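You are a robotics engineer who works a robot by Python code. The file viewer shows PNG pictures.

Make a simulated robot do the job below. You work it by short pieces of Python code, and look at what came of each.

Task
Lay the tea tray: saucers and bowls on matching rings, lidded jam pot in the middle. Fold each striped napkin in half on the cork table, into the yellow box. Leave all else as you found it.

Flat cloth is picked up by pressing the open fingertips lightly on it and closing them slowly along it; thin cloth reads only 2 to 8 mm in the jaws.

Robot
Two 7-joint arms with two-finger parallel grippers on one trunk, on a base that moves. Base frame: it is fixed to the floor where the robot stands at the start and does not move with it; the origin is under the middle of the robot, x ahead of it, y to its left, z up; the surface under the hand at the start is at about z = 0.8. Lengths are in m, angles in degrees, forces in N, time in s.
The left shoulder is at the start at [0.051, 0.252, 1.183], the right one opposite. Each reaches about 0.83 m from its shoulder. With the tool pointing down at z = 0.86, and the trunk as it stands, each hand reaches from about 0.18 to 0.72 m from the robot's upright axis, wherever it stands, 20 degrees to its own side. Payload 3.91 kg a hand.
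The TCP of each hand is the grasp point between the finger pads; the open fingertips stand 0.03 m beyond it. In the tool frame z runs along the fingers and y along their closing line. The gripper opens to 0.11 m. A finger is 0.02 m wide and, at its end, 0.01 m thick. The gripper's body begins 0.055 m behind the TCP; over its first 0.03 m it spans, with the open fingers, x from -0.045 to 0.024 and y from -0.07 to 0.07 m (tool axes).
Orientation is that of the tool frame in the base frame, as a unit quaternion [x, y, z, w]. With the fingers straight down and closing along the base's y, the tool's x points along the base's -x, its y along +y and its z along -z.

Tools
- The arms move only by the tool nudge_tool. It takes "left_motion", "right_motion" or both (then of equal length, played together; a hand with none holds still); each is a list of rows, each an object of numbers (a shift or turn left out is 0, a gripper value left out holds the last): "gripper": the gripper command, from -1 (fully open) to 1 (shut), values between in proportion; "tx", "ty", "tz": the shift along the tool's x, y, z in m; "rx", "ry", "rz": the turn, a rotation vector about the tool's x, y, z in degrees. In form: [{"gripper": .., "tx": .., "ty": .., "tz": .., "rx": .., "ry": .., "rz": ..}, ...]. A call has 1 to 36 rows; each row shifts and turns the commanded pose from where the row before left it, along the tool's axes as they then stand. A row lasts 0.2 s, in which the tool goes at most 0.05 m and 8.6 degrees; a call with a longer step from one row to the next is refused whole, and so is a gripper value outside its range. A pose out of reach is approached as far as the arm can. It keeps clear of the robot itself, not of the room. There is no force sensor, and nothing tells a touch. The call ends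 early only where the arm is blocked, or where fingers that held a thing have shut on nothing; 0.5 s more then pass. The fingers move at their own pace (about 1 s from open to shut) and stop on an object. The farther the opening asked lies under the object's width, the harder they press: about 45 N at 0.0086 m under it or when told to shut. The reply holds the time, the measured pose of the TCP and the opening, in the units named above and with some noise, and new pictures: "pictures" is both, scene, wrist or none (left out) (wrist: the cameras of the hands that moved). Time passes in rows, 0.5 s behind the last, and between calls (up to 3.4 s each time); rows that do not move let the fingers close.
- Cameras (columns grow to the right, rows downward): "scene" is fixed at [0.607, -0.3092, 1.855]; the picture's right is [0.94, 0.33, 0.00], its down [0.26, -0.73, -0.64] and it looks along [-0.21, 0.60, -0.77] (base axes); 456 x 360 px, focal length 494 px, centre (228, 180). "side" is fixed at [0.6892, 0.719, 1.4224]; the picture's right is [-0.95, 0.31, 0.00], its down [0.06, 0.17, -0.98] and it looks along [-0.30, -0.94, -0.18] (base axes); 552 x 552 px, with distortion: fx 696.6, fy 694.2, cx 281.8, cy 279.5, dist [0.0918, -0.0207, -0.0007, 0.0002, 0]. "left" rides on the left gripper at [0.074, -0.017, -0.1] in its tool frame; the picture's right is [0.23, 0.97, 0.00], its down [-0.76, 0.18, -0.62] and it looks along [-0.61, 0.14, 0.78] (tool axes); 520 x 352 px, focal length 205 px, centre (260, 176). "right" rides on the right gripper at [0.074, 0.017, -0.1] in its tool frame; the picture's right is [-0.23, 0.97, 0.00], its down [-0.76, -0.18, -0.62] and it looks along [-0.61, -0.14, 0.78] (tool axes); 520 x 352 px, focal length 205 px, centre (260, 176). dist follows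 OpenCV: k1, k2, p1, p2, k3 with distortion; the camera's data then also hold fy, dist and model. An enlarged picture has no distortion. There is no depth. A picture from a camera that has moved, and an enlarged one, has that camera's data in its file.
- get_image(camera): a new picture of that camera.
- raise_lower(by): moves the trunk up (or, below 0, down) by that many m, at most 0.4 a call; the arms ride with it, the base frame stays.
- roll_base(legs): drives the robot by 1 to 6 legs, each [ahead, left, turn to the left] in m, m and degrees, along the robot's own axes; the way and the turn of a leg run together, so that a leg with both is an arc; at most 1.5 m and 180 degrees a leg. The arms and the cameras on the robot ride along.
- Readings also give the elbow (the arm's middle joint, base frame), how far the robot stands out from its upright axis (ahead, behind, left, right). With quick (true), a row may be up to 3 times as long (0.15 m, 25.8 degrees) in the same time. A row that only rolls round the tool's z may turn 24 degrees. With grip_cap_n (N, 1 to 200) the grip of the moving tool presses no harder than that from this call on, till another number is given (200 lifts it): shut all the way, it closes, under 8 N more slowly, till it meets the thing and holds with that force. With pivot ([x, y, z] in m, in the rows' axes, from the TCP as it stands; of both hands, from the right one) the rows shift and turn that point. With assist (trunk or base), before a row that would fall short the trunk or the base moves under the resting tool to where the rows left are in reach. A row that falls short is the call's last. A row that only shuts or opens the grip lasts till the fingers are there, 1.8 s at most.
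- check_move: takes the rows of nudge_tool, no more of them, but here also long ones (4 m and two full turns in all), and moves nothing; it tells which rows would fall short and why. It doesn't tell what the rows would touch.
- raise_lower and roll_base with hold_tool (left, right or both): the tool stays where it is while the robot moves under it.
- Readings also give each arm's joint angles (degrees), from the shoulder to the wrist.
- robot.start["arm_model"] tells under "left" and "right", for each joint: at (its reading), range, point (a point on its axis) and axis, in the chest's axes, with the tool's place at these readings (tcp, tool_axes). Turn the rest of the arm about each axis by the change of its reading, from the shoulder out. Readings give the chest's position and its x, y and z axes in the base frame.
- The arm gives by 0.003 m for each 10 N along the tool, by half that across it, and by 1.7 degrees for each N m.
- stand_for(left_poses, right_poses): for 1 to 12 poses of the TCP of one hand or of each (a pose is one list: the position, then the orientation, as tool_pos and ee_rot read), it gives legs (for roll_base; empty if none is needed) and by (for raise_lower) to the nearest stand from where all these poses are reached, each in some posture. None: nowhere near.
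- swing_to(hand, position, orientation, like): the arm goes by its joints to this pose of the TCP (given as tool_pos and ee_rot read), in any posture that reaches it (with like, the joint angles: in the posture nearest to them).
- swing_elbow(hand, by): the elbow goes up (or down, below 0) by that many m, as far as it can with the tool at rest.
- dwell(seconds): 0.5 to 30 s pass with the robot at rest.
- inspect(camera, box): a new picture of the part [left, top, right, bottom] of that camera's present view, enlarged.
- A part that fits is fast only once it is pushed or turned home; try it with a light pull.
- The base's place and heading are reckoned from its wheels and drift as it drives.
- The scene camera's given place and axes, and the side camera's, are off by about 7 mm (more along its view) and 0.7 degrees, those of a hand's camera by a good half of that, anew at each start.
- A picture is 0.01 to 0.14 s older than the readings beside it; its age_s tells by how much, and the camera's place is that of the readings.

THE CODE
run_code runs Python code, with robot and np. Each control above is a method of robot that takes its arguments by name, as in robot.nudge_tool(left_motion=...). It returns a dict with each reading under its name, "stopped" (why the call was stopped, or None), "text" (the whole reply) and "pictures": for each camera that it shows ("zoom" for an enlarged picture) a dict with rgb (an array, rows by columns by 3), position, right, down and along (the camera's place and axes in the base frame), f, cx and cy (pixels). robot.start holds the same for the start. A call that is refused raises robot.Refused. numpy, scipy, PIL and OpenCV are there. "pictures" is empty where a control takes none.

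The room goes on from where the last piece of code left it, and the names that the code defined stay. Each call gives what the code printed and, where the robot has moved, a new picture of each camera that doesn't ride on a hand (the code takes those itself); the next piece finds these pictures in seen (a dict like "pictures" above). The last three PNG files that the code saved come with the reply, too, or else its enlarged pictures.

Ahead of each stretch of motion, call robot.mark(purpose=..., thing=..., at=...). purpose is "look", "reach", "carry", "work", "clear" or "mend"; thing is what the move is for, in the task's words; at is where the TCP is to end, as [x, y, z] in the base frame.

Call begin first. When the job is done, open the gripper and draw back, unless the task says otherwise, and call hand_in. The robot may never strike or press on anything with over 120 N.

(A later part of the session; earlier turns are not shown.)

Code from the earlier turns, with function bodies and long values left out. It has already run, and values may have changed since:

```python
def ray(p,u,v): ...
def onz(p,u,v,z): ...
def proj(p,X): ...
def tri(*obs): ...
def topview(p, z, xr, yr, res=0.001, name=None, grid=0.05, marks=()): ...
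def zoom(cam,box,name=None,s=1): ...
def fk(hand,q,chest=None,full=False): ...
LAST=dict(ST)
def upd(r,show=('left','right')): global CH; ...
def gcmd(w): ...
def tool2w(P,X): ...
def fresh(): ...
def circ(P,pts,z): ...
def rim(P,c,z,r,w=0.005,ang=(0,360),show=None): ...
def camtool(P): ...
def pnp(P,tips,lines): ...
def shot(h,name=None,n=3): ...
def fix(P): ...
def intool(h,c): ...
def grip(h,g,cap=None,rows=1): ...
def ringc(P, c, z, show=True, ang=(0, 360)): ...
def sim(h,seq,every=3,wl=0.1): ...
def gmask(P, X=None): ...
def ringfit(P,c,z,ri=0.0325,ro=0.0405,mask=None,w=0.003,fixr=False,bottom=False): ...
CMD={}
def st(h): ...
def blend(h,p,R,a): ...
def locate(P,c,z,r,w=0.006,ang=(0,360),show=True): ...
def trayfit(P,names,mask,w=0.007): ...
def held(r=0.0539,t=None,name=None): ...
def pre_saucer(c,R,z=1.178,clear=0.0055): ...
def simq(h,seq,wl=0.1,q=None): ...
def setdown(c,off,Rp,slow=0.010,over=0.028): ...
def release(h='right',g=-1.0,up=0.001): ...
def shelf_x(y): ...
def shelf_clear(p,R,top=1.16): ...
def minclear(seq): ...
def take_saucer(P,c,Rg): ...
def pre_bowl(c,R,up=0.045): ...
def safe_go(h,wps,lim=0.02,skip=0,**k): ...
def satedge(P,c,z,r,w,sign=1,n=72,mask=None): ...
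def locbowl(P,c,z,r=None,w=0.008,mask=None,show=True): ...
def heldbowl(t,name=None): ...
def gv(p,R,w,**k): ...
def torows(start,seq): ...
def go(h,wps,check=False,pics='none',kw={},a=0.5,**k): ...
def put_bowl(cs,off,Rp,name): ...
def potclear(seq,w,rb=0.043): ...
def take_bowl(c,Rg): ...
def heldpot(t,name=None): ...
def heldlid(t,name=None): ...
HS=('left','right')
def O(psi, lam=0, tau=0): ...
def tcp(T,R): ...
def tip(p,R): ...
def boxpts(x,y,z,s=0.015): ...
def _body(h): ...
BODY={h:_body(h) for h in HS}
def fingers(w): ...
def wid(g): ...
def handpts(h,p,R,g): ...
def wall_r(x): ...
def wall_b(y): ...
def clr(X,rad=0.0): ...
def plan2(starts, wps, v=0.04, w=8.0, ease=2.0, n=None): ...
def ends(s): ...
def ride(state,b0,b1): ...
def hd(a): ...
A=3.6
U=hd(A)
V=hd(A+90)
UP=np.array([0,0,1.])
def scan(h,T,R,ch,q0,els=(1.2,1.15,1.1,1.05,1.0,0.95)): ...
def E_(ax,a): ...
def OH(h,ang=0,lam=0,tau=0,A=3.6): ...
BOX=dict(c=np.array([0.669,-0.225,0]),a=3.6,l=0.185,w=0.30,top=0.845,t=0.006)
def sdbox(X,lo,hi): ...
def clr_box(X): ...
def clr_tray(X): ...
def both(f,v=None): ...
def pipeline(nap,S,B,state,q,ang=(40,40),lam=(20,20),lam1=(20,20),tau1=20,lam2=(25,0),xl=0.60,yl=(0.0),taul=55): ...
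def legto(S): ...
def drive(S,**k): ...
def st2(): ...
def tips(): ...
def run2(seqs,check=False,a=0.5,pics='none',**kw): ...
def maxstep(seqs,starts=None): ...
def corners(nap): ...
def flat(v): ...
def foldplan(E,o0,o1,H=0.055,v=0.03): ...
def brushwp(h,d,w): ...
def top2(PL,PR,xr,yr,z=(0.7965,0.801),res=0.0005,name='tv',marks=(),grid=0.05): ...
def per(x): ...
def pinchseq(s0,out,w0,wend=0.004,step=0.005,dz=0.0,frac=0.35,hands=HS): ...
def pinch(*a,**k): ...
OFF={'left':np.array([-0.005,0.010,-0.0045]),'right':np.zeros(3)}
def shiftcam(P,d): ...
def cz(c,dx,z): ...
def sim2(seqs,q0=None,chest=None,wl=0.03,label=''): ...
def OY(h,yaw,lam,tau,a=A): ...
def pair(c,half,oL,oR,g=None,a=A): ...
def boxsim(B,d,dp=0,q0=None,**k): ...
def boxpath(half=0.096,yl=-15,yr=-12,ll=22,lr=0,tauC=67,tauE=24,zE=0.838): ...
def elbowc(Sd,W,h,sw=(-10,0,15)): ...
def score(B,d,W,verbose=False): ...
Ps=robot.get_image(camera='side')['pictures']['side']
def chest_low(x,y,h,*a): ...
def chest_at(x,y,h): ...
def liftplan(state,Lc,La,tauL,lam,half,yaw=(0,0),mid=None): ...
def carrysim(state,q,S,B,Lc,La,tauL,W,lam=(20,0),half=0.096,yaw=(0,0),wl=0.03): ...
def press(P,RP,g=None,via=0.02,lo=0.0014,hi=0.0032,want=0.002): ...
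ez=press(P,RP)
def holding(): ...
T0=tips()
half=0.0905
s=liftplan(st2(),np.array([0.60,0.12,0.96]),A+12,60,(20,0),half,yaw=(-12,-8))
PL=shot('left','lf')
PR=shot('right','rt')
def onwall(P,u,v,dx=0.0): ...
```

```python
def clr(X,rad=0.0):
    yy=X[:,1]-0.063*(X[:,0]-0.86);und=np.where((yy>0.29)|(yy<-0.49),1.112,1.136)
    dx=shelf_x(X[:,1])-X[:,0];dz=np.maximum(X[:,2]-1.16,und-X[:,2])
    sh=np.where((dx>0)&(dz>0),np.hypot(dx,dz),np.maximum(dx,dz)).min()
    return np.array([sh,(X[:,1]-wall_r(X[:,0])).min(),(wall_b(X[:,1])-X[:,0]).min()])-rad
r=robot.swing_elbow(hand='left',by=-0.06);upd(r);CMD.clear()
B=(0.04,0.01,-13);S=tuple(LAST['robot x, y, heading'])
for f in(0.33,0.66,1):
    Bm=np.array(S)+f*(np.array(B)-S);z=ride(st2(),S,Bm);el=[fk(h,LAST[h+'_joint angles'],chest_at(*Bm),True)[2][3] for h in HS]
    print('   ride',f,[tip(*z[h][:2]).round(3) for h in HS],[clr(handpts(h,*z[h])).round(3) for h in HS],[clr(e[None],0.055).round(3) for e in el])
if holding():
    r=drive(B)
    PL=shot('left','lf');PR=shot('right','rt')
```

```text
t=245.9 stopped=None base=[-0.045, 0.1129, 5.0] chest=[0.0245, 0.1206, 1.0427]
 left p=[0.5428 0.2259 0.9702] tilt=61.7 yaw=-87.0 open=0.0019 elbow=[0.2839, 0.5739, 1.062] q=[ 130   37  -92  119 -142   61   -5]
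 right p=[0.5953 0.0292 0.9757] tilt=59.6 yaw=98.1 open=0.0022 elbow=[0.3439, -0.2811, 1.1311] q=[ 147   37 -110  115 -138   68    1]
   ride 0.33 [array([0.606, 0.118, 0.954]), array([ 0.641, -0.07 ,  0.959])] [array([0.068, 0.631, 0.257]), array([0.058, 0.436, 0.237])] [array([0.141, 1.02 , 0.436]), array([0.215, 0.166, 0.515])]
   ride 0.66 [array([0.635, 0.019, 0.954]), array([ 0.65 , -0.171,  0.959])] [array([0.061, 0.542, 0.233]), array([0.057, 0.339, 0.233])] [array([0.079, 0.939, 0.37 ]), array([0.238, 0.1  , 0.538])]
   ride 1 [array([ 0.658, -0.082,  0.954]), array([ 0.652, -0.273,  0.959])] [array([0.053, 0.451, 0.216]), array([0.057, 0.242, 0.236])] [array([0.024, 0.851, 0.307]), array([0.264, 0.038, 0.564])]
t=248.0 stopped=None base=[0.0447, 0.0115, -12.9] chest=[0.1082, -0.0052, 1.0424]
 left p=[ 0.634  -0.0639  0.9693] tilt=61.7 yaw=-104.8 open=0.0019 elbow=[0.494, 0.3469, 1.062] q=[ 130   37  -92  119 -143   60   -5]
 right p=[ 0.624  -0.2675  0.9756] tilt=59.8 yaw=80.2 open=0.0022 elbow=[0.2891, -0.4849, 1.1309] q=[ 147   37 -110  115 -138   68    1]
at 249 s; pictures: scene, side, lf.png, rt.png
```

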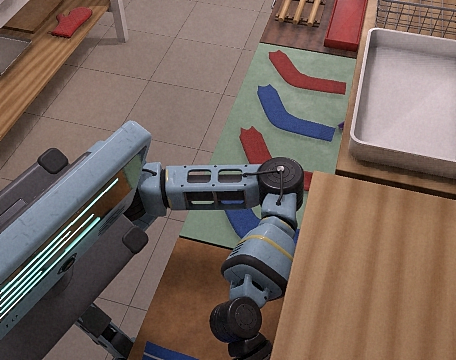

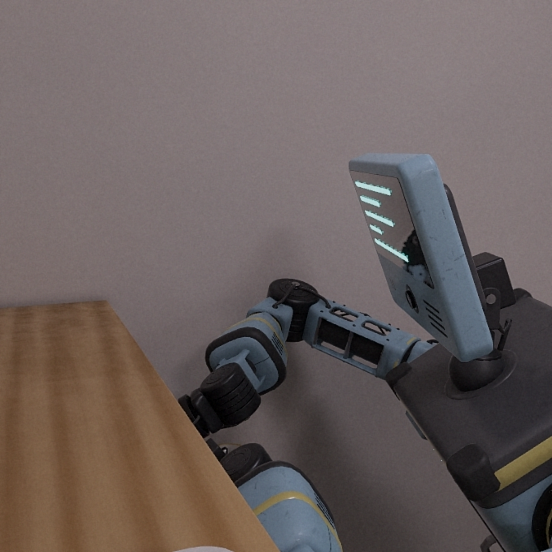

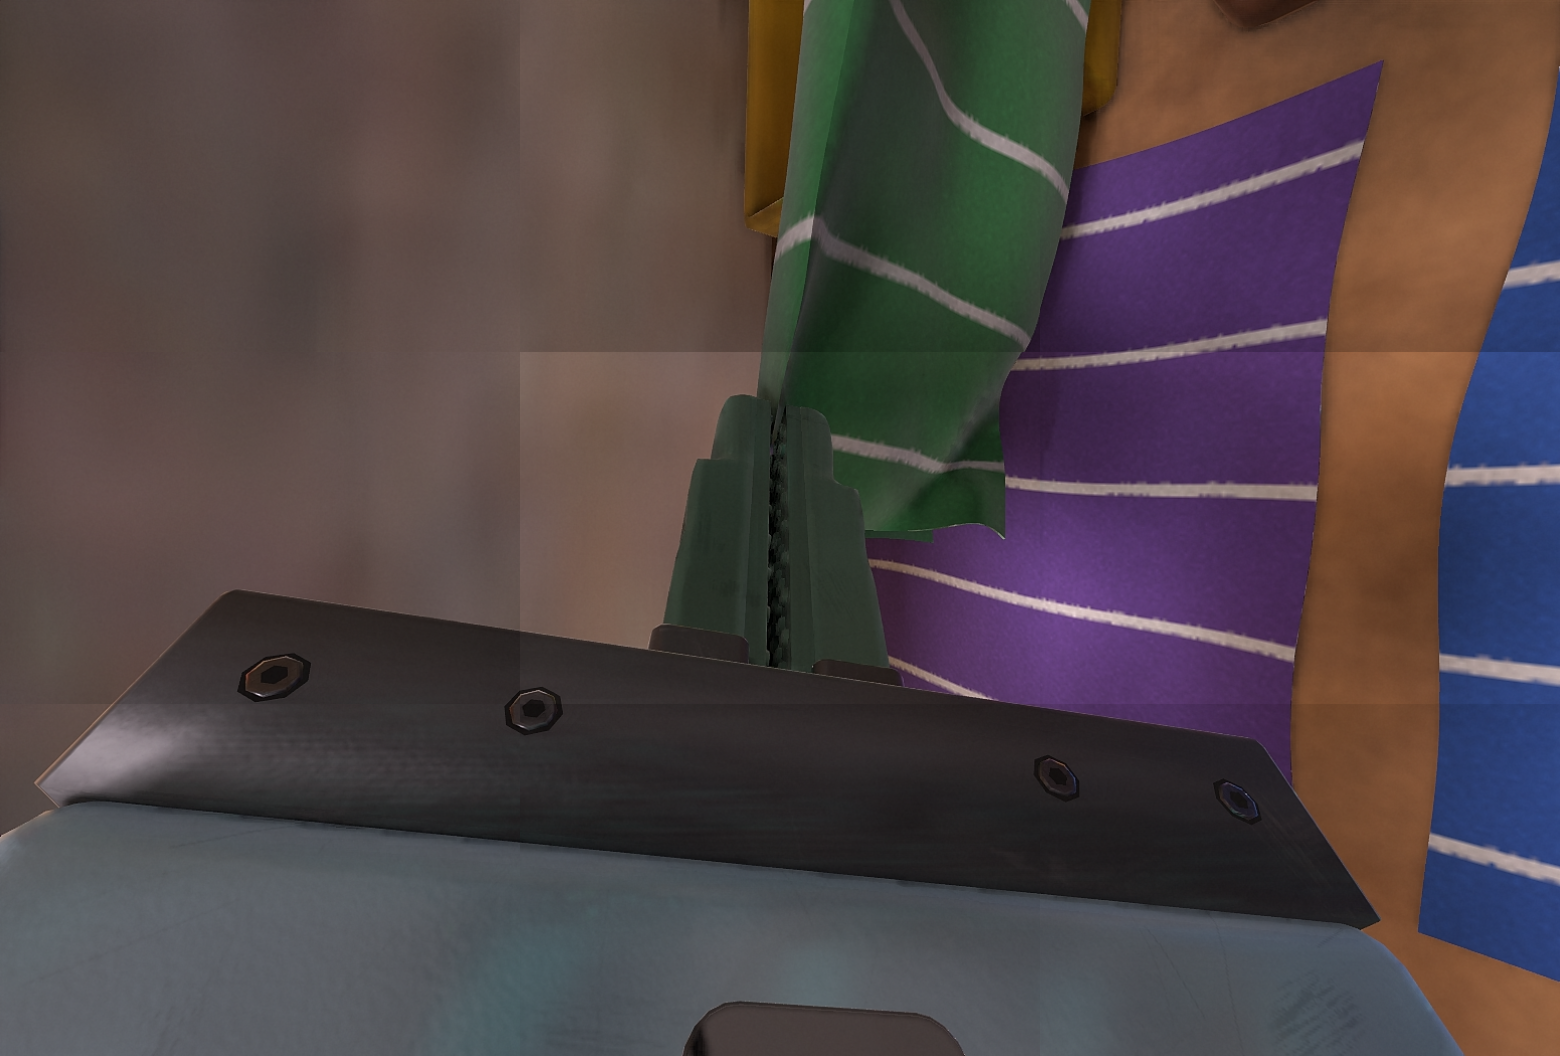

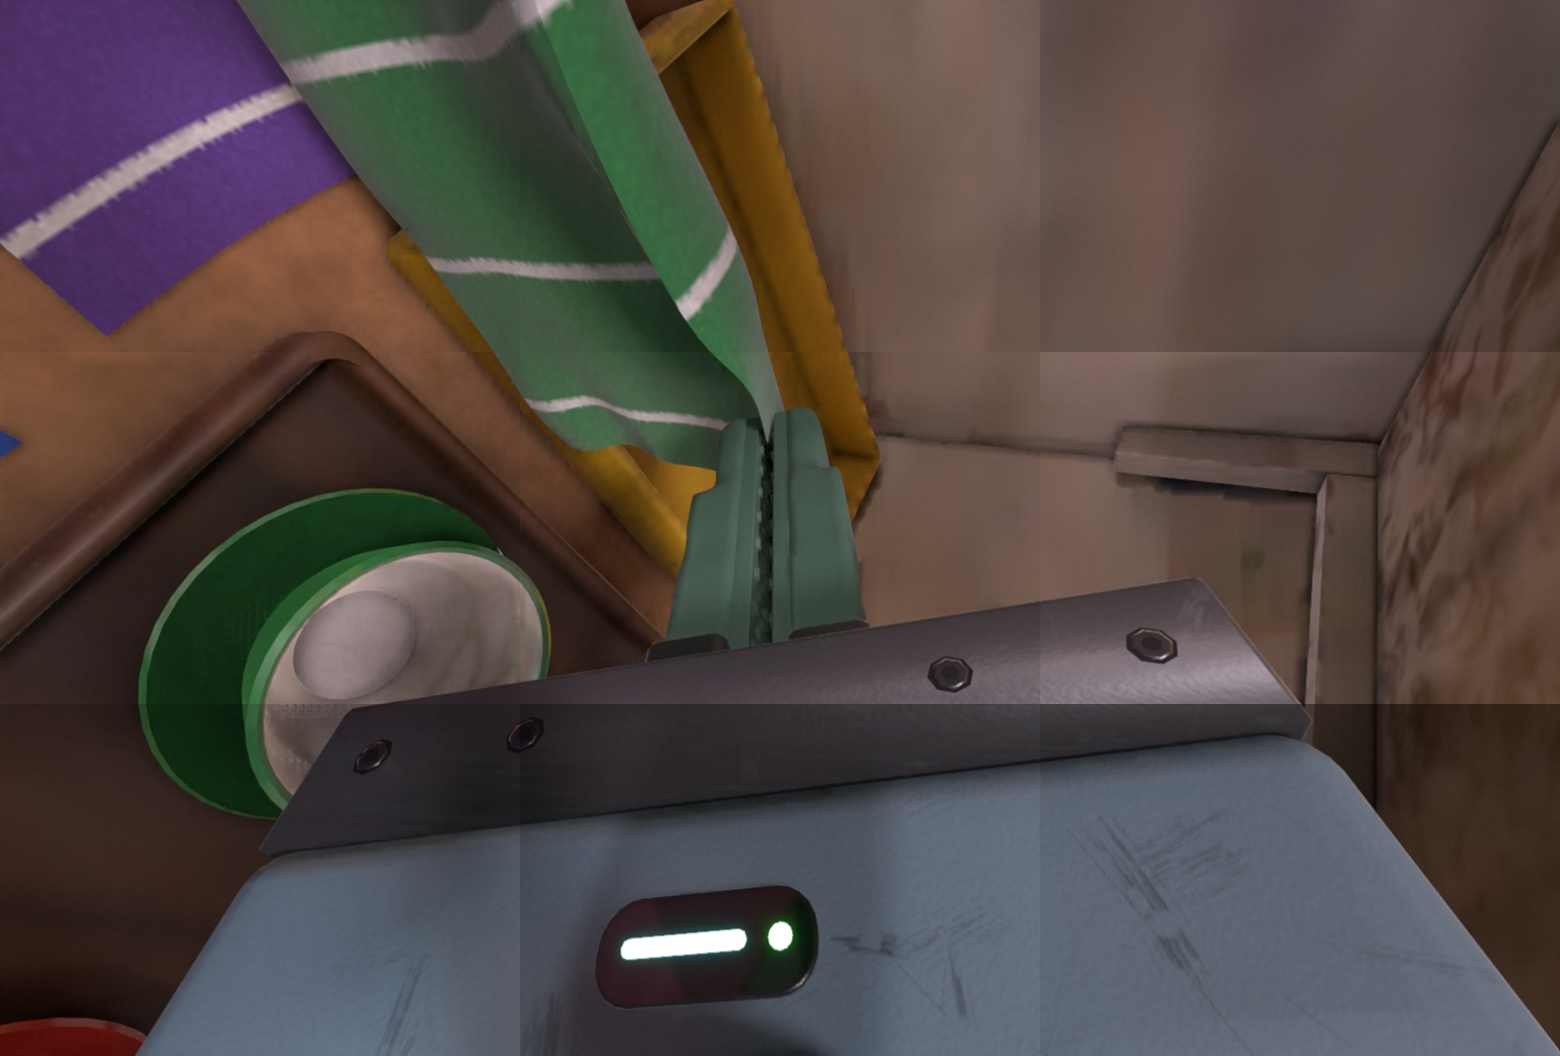

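```python
for z in(0.84,0.845,0.85): print(z,'BL',onz(PR,735,3,z).round(3),'BR',onz(PR,880,460,z).round(3),'FL',onz(PR,388,243,z).round(3),'front',onz(PR,680,565,z).round(3),'| left cam BL',onz(PL,746,228,z-0.0045).round(3),'FL',onz(PL,1118,95,z-0.0045).round(3))
print('purple NR corner',onz(PR,108,335,0.8007).round(3),onz(PL,1384,60,0.796).round(3))
print('wall corner',onwall(PR,1000,447).round(3),'bracket',onwall(PR,1128,427).round(3),onwall(PR,1378,445).round(3))
off=onz(PL,1384,60,0.796)-onz(PR,108,335,0.8007);print('off',off)
print(tri((shiftcam(PL,off),1068,195),(PR,290,75)),tips())
for P_,pts in((PR,[(430,263),(528,405),(588,450)]),):
    for uv in pts: print(uv,[onz(P_,*uv,z).round(3) for z in(0.84,0.85,0.86)])
topview(PR,0.845,(0.6,0.95),(-0.6,-0.15),0.0005,'tv',grid=0.02)
```

```text
0.84 BL [ 0.873 -0.216  0.84 ] BR [ 0.893 -0.532  0.84 ] FL [ 0.66  -0.215  0.84 ] front [ 0.677 -0.398  0.84 ] | left cam BL [ 0.86  -0.209  0.836] FL [ 0.646 -0.196  0.836]
0.845 BL [ 0.865 -0.215  0.845] BR [ 0.884 -0.524  0.845] FL [ 0.657 -0.214  0.845] front [ 0.674 -0.392  0.845] | left cam BL [ 0.852 -0.206  0.84 ] FL [ 0.643 -0.193  0.84 ]
0.85 BL [ 0.858 -0.214  0.85 ] BR [ 0.876 -0.515  0.85 ] FL [ 0.655 -0.213  0.85 ] front [ 0.671 -0.387  0.85 ] | left cam BL [ 0.844 -0.203  0.846] FL [ 0.64  -0.19   0.846]
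purple NR corner [ 0.598 -0.204  0.801] [ 0.591 -0.198  0.796]
wall corner [ 0.908 -0.519  0.935] bracket [ 0.906 -0.488  1.019] [ 0.906 -0.489  1.142]
off [-0.0071  0.0059 -0.0047]
(array([ 0.6652, -0.1747,  0.8423]), [0.0005, 0.0005]) {'left': array([ 0.6578, -0.0821,  0.9532]), 'right': array([ 0.6529, -0.2729,  0.9585])}
(430, 263) [array([ 0.667, -0.225,  0.84 ]), array([ 0.661, -0.223,  0.85 ]), array([ 0.656, -0.22 ,  0.86 ])]
(528, 405) [array([ 0.664, -0.28 ,  0.84 ]), array([ 0.659, -0.275,  0.85 ]), array([ 0.654, -0.27 ,  0.86 ])]
(588, 450) [array([ 0.673, -0.312,  0.84 ]), array([ 0.668, -0.305,  0.85 ]), array([ 0.662, -0.298,  0.86 ])]
at 249 s; pictures: tv.png
```

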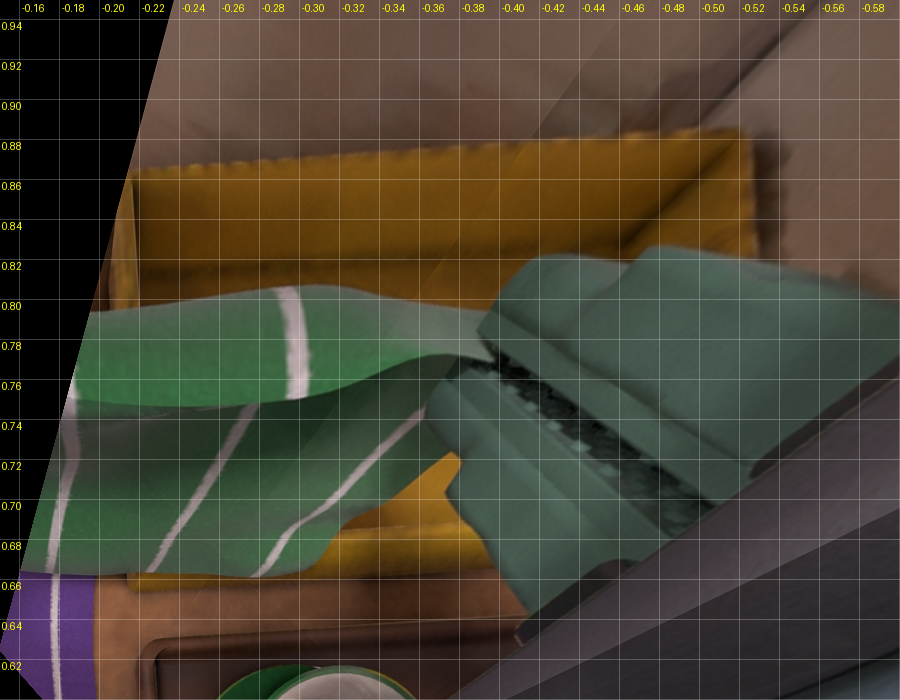

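```python
BOX.update(c=np.array([0.671,-0.227,0]),l=0.195,w=0.308)
BC=np.array([0.777,-0.369,0.0])
OFF['left']=np.array([-0.006,0.008,-0.0045])
def boxpath(half=0.0905,yl=-18,yr=-12,ll=20,lr=0,tauC=70,tauE=24,dz=0.0):
    return [pair(cz(BC,dx,z+(dz if i else 0)),half,(yl*f,ll,t),(yr*f,lr,t)) for i,(dx,z,t,f) in enumerate(((0.035,0.973,tauC,1),(0.066,0.943,tauC-5,1),(0.056,0.917,56,0.9),(0.008,0.871,40,0.7),(-0.042,0.838,tauE,0.5)))]
W=boxpath()
T0=tips();c0=(T0['left']-OFF['left']+T0['right'])/2
s=plan2(st2(),[pair(c0+UP*0.016-V*0.005,0.0905,(-14,20,64),(-9,0,64),a=-1)+(0.02,),W[0]],v=0.03);q=sim2(s,label='over');maxstep(s);run2(s,check=True)
s2=plan2(ends(s),W[1:],v=0.022);q2=sim2(s2,q,label='lay')
for h in HS: print(h,[round(clr_box(handpts(h,*x))*1000) for x in s2[h]])
X=handpts('left',*s2['left'][-1]);print(X[X[:,2].argsort()[:3]],X[len(BODY['left'])>np.arange(len(X))][:,2].min())
```

```text
over l n=11 err 0.000 step 9 lim q5:14 d 0.38-0.59 hand[sh,wr,wb,box,tray][ 32 258  85  87 113] arm[sh,wr][ 14 349] end[ 127    0  -93   58 -147   39  -15] el[0.5  0.13 1.05]
over r n=11 err 0.000 step 7 lim q5:19 d 0.40-0.57 hand[sh,wr,wb,box,tray][31 46 82 93 75] arm[sh,wr][29 16] end[ 138   35 -114   67 -135   25  -21] el[ 0.31 -0.48  1.09]
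      hand-hand 0.048 hand-arm 0.099
left max row 0.029 m 3.2 deg; right max row 0.030 m 3.2 deg; 
11 rows: every row is in reach
lay l n=11 err 0.000 step 8 lim q2:9 d 0.59-0.63 hand[sh,wr,wb,box,tray][ 38 220  57  21  41] arm[sh,wr][ 39 304] end[ 121  -14  -83   33 -105   62  -38] el[0.46 0.06 1.02]
lay r n=11 err 0.000 step 16 lim q5:30 d 0.57-0.62 hand[sh,wr,wb,box,tray][30 29 54 28 35] arm[sh,wr][32 34] end[ 131   27 -106   44  -79   62  -84] el[ 0.34 -0.44  1.06]
      hand-hand 0.037 hand-arm 0.098
left [85, 77, 67, 59, 53, 47, 38, 31, 26, 22, 21]
right [92, 86, 81, 72, 62, 55, 51, 50, 46, 31, 28]
[[ 0.7183 -0.2637  0.8272]
 [ 0.7256 -0.2644  0.8305]
 [ 0.7256 -0.2644  0.8305]] 0.8673703636602416
at 249 s; pictures: scene, side
```

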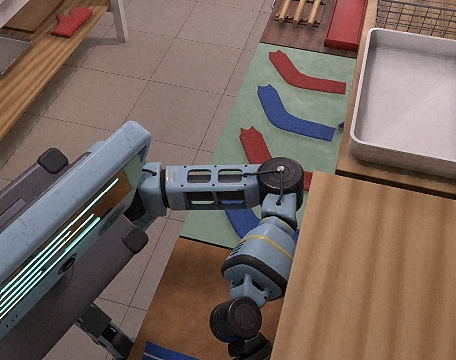

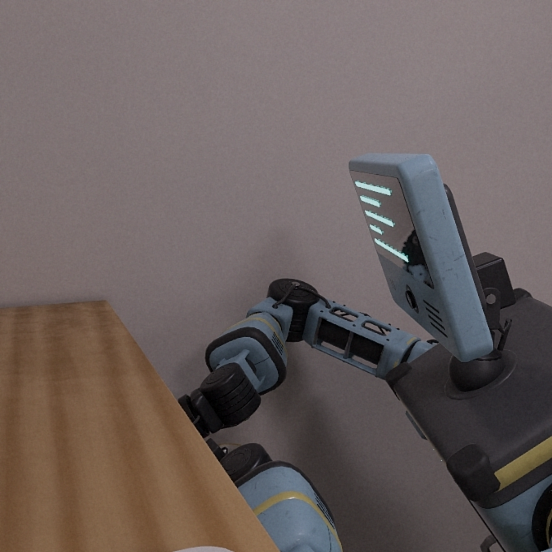

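```python
s=plan2(st2(),[pair(c0+UP*0.017+U*0.01,0.0905,(-14,20,64),(-9,0,64),a=-1)+(0.02,),pair([0.765,-0.24,0.975],0.0905,(-16,20,69),(-10,0,69),a=2),W[0]],v=0.03);q=sim2(s,label='over')
robot.mark(purpose='carry',thing='green striped napkin',at=[0.72,-0.46,0.87])
r=run2(s)
PL=shot('left','lf');PR=shot('right','rt')
```

```text
over l n=12 err 0.000 step 8 lim q5:12 d 0.38-0.59 hand[sh,wr,wb,box,tray][ 33 258  85  87 115] arm[sh,wr][ 18 349] end[ 127    0  -93   58 -147   39  -16] el[0.5  0.13 1.05]
over r n=12 err 0.000 step 6 lim q5:17 d 0.40-0.57 hand[sh,wr,wb,box,tray][31 46 82 93 78] arm[sh,wr][30 32] end[ 139   34 -115   67 -135   25  -21] el[ 0.31 -0.48  1.09]
      hand-hand 0.047 hand-arm 0.099
t=251.9 stopped=None base=[0.0449, 0.0114, -12.9] chest=[0.1085, -0.0051, 1.0408]
 left p=[ 0.7736 -0.2501  0.9804] tilt=71.1 yaw=-104.1 open=0.0019 elbow=[0.4989, 0.1348, 1.0429] q=[ 127    0  -92   58 -147   39  -16]
 right p=[ 0.7864 -0.4523  0.9848] tilt=70.2 yaw=81.9 open=0.0022 elbow=[0.309, -0.4781, 1.095] q=[ 140   34 -116   67 -136   24  -19]
   left rows 12 err mm [-0.5 -0.3  1. ] rot [0.04 0.18 0.26] tip [ 0.7998 -0.2687  0.9694]
   right rows 12 err mm [0.4 0.2 0.2] rot [-0.16 -0.19 -0.02] tip [ 0.818  -0.457   0.9733]
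at 253 s; pictures: scene, side, lf.png, rt.png
```

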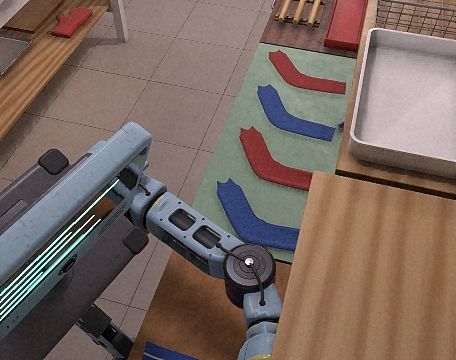

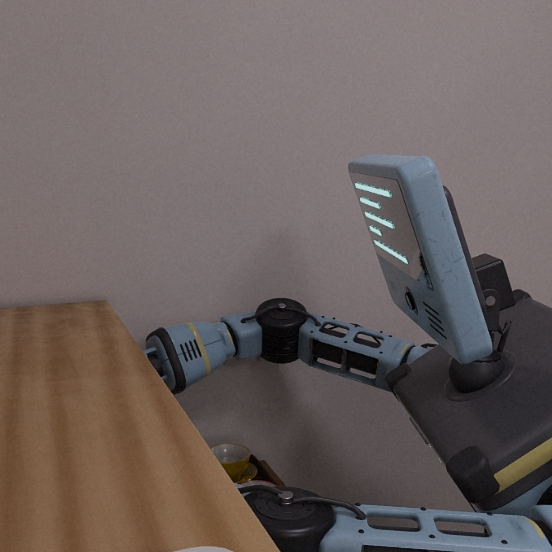

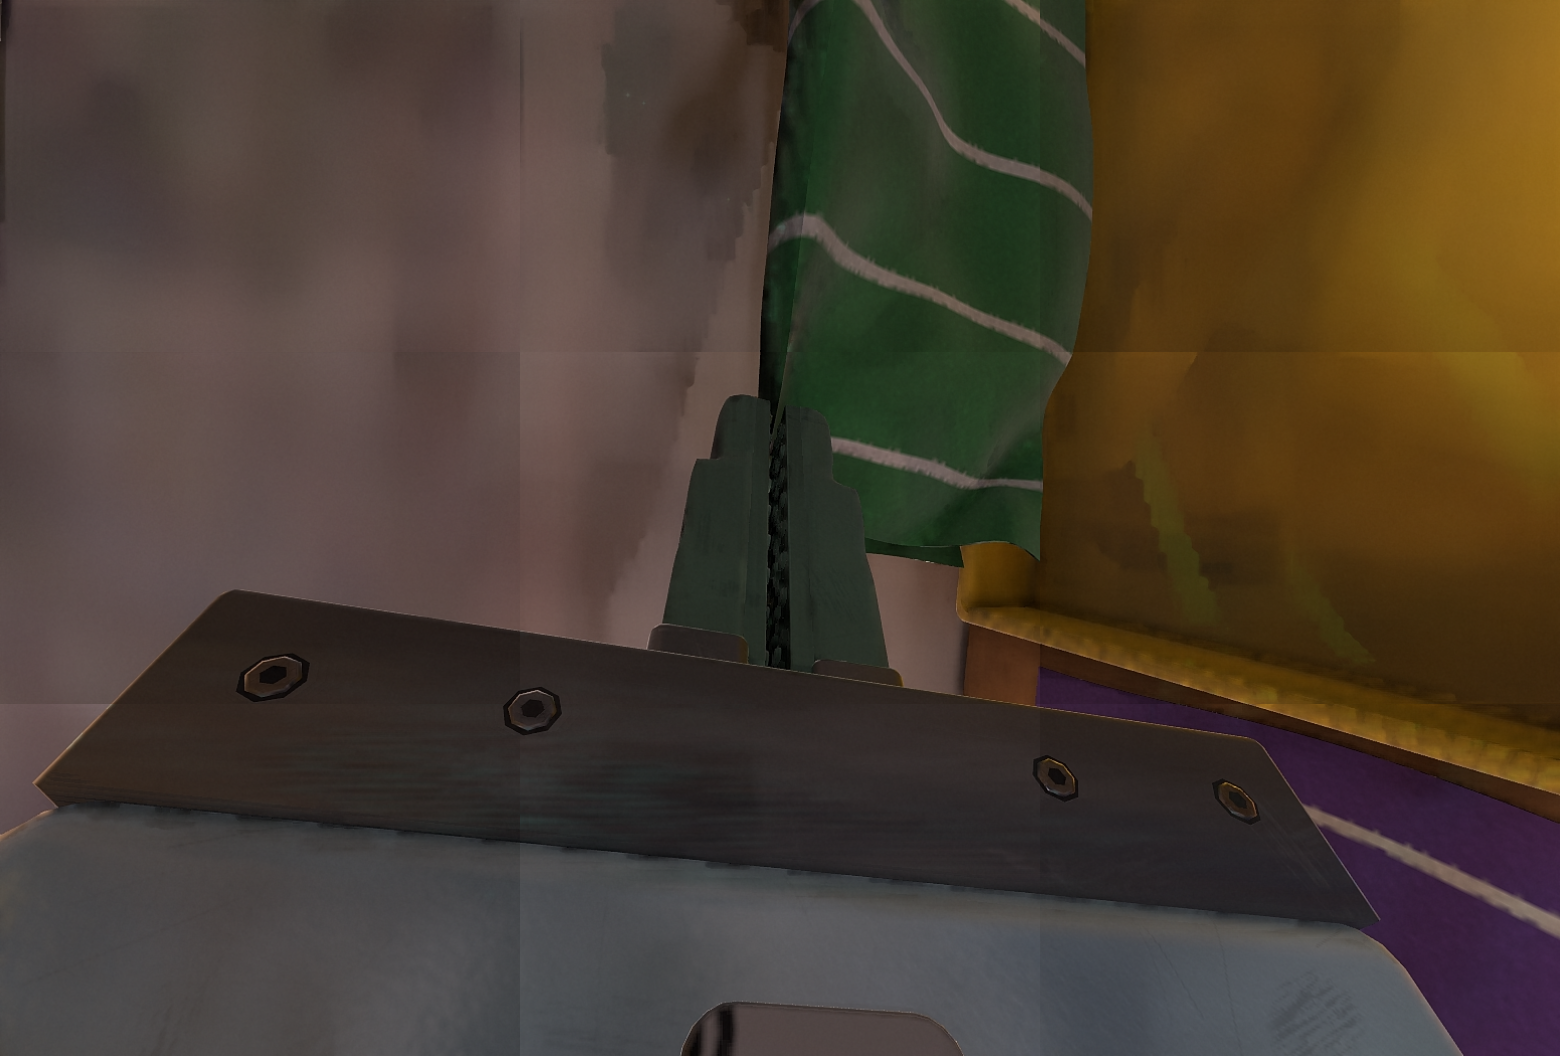

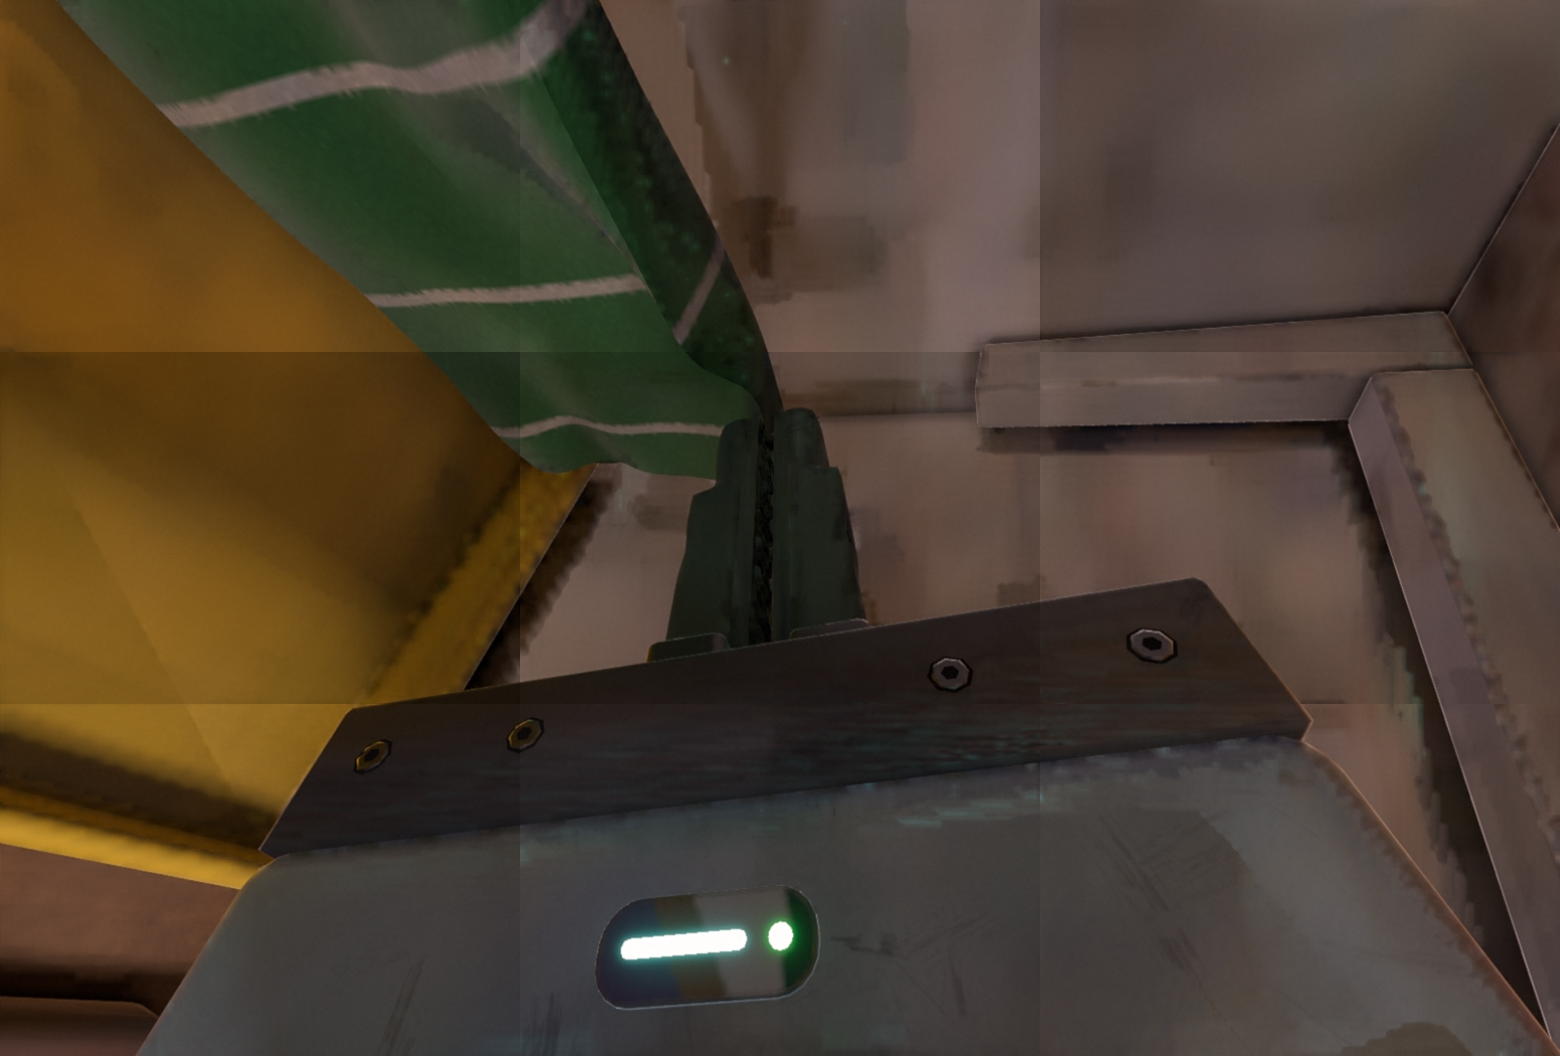

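```python
print('L: BL',onz(PL,958,612,0.8405).round(3),'left rim',[onz(PL,*uv,0.8405).round(3) for uv in((1100,652),(1555,792))])
print('R: right rim',[onz(PR,*uv,0.845).round(3) for uv in((592,470),(465,688))],'front rim',[onz(PR,*uv,0.845).round(3) for uv in((0,843),(240,888),(0,812))])
print('tail corners L',[onz(PL,*uv,0.858).round(3) for uv in((1040,558),(963,567),(1090,212))],'R',[onz(PR,*uv,0.862).round(3) for uv in((548,472),(495,432),(170,117))])
print(tri((shiftcam(PL,OFF['left']),1090,212),(PR,170,117)))
def layplan(W,g1=0.03,back=0.03):
    s=plan2(st2(),W,v=0.022);e=ends(s)
    for h in HS:
        p,R,g=e[h];s[h]+=[(p,R,gcmd(0.016)),(p,R,gcmd(g1))]
    return s,e
def boxpath(half=0.0905,yl=-18,yr=-12,ll=20,lr=0,tauC=70,tauE=26,dz=0.0,dx0=0.0):
    return [pair(cz(BC,dx+(dx0 if i else 0),z+(dz if i else 0)),half,(yl*f,ll,t),(yr*f,lr,t)) for i,(dx,z,t,f) in enumerate(((0.035,0.973,tauC,1),(0.06,0.943,tauC-5,1),(0.052,0.917,57,1),(0.004,0.871,42,0.9),(-0.045,0.838,tauE,0.7)))]
W=boxpath();s,e=layplan(W[1:]);q=sim2(s);maxstep(s);run2(s,check=True)
```

```text
L: BL [ 0.863 -0.207  0.84 ] left rim [array([ 0.796, -0.211,  0.84 ]), array([ 0.698, -0.214,  0.84 ])]
R: right rim [array([ 0.87 , -0.519,  0.845]), array([ 0.763, -0.527,  0.845])] front rim [array([ 0.687, -0.449,  0.845]), array([ 0.69 , -0.501,  0.845]), array([ 0.692, -0.444,  0.845])]
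tail corners L [array([ 0.81 , -0.239,  0.858]), array([ 0.845, -0.23 ,  0.858]), array([ 0.811, -0.353,  0.858])] R [array([ 0.837, -0.488,  0.862]), array([ 0.83 , -0.462,  0.862]), array([ 0.813, -0.36 ,  0.862])]
(array([ 0.8133, -0.3595,  0.8648]), [0.0016, 0.0016])
 l n=13 err 0.000 step 8 lim q2:11 d 0.59-0.62 hand[sh,wr,wb,box,tray][ 37 224  62   7  38] arm[sh,wr][ 40 309] end[ 121  -11  -84   39 -105   60  -39] el[0.47 0.08 1.02]
 r n=13 err 0.000 step 13 lim q3:28 d 0.57-0.61 hand[sh,wr,wb,box,tray][31 29 59 12 29] arm[sh,wr][32 39] end[ 133   29 -110   50  -79   58  -78] el[ 0.33 -0.46  1.07]
      hand-hand 0.037 hand-arm 0.097
left max row 0.019 m 6.0 deg; right max row 0.019 m 5.9 deg; 
13 rows: every row is in reach
at 253 s; pictures: scene, side
```

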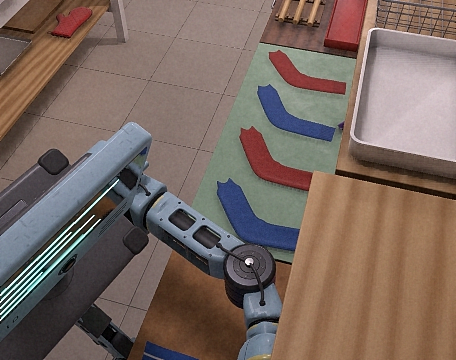

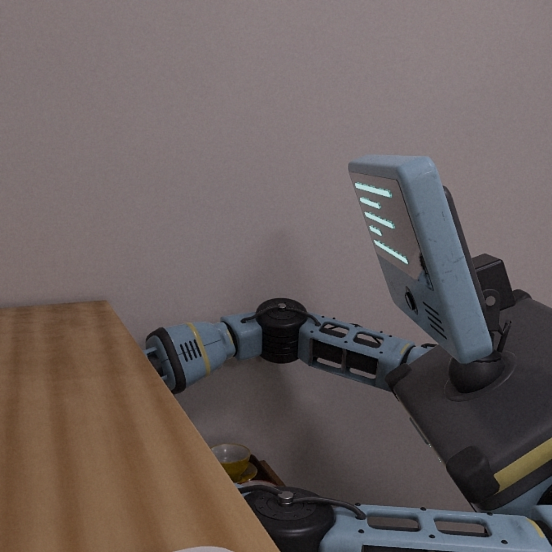

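```python
BC=np.array([0.777,-0.372,0.0])
def boxpath(half=0.0905,yl=-18,yr=-12,ll=20,lr=0,tauC=70,tauE=25,dz=0.0,dx0=0.0):
    return [pair(cz(BC,dx+(dx0 if i else 0),z+(dz if i else 0)),half,(yl*f,ll,t),(yr*f,lr,t)) for i,(dx,z,t,f) in enumerate(((0.035,0.973,tauC,1),(0.042,0.946,tauC-6,1),(0.055,0.929,60,1),(0.047,0.912,55,1),(0.002,0.869,41,0.9),(-0.043,0.84,tauE,0.7)))]
def layplan(W,g1=0.026):
    s=plan2(st2(),W,v=0.02);e=ends(s)
    for h in HS:
        p,R,g=e[h];s[h]+=[(p,R,gcmd(0.015)),(p,R,gcmd(g1))]
    return s,e
W=boxpath();s,e=layplan(W[1:]);q=sim2(s)
r=run2(s,a=0.3)
robot.mark(purpose='clear',thing='green striped napkin',at=[0.69,-0.42,0.93])
e=st2()
s=plan2(e,[both(lambda h:(tip(*e[h][:2])-e[h][1][:,2]*0.03,None,None),0.02),pair(cz(BC+V*0.02,-0.055,0.905),0.095,(-12,20,38),(-8,0,38),g=gcmd(0.034))],v=0.025);q=sim2(s)
r=run2(s)
PL=shot('left','lf');PR=shot('right','rt')
top2(PL,PR,(0.66,0.9),(-0.55,-0.19),z=(0.803,0.8075),res=0.0005,grid=0.02)
```

```text
l n=14 err 0.000 step 8 lim q2:9 d 0.59-0.63 hand[sh,wr,wb,box,tray][ 37 220  67  12  42] arm[sh,wr][ 40 306] end[ 121  -13  -83   34 -104   61  -42] el[0.47 0.06 1.02]
 r n=14 err 0.000 step 13 lim q3:27 d 0.57-0.61 hand[sh,wr,wb,box,tray][30 26 64 16 34] arm[sh,wr][32 35] end[ 133   28 -109   47  -78   60  -80] el[ 0.34 -0.45  1.07]
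      hand-hand 0.037 hand-arm 0.097
t=256.2 stopped=None base=[0.0449, 0.0113, -12.9] chest=[0.1083, -0.0052, 1.0428]
 left p=[ 0.71   -0.2622  0.864 ] tilt=31.8 yaw=-99.1 open=0.0259 elbow=[0.4669, 0.0658, 1.022] q=[ 122  -13  -85   35 -102   60  -41]
 right p=[ 0.7248 -0.4637  0.871 ] tilt=24.9 yaw=85.4 open=0.0262 elbow=[0.3379, -0.4471, 1.0742] q=[ 134   27 -115   47  -74   58  -80]
   left rows 14 err mm [-0.9  0.6 -0.5] rot [ 0.03 -0.36 -0.03] tip [ 0.7217 -0.2758  0.8351]
   right rows 14 err mm [-0.6  0.1  0.2] rot [-0.04  0.08  0.14] tip [ 0.7391 -0.4649  0.8402]
 l n=6 err 0.000 step 10 lim q2:10 d 0.57-0.63 hand[sh,wr,wb,box,tray][  8 221 123  11  43] arm[sh,wr][ 15 307] end[ 128    0  -89   65 -116   60  -20] el[0.5  0.14 1.05]
 r n=6 err 0.000 step 9 lim q1:25 d 0.56-0.61 hand[sh,wr,wb,box,tray][ -2  26 137  16  34] arm[sh,wr][ 1 24] end[ 144   38 -117   71  -87   47  -63] el[ 0.29 -0.49  1.11]
      hand-hand 0.038 hand-arm 0.101
t=257.8 stopped=None base=[0.0449, 0.0113, -12.9] chest=[0.1084, -0.0053, 1.0422]
 left p=[ 0.6918 -0.2382  0.9261] tilt=42.1 yaw=-98.5 open=0.0341 elbow=[0.498, 0.1358, 1.056] q=[ 128    0  -90   65 -115   60  -20]
 right p=[ 0.706  -0.4486  0.9316] tilt=37.7 yaw=85.7 open=0.0343 elbow=[0.288, -0.49, 1.1211] q=[ 146   37 -120   71  -84   46  -63]
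   left rows 6 err mm [0.7 0.1 0.4] rot [-0.09  0.17 -0.22] tip [ 0.7094 -0.2527  0.9009]
   right rows 6 err mm [ 0.1  0.1 -0.2] rot [-0.02  0.34  0.02] tip [ 0.7267 -0.4502  0.9047]
at 258 s; pictures: scene, side, lf.png, rt.png, tv.png
```

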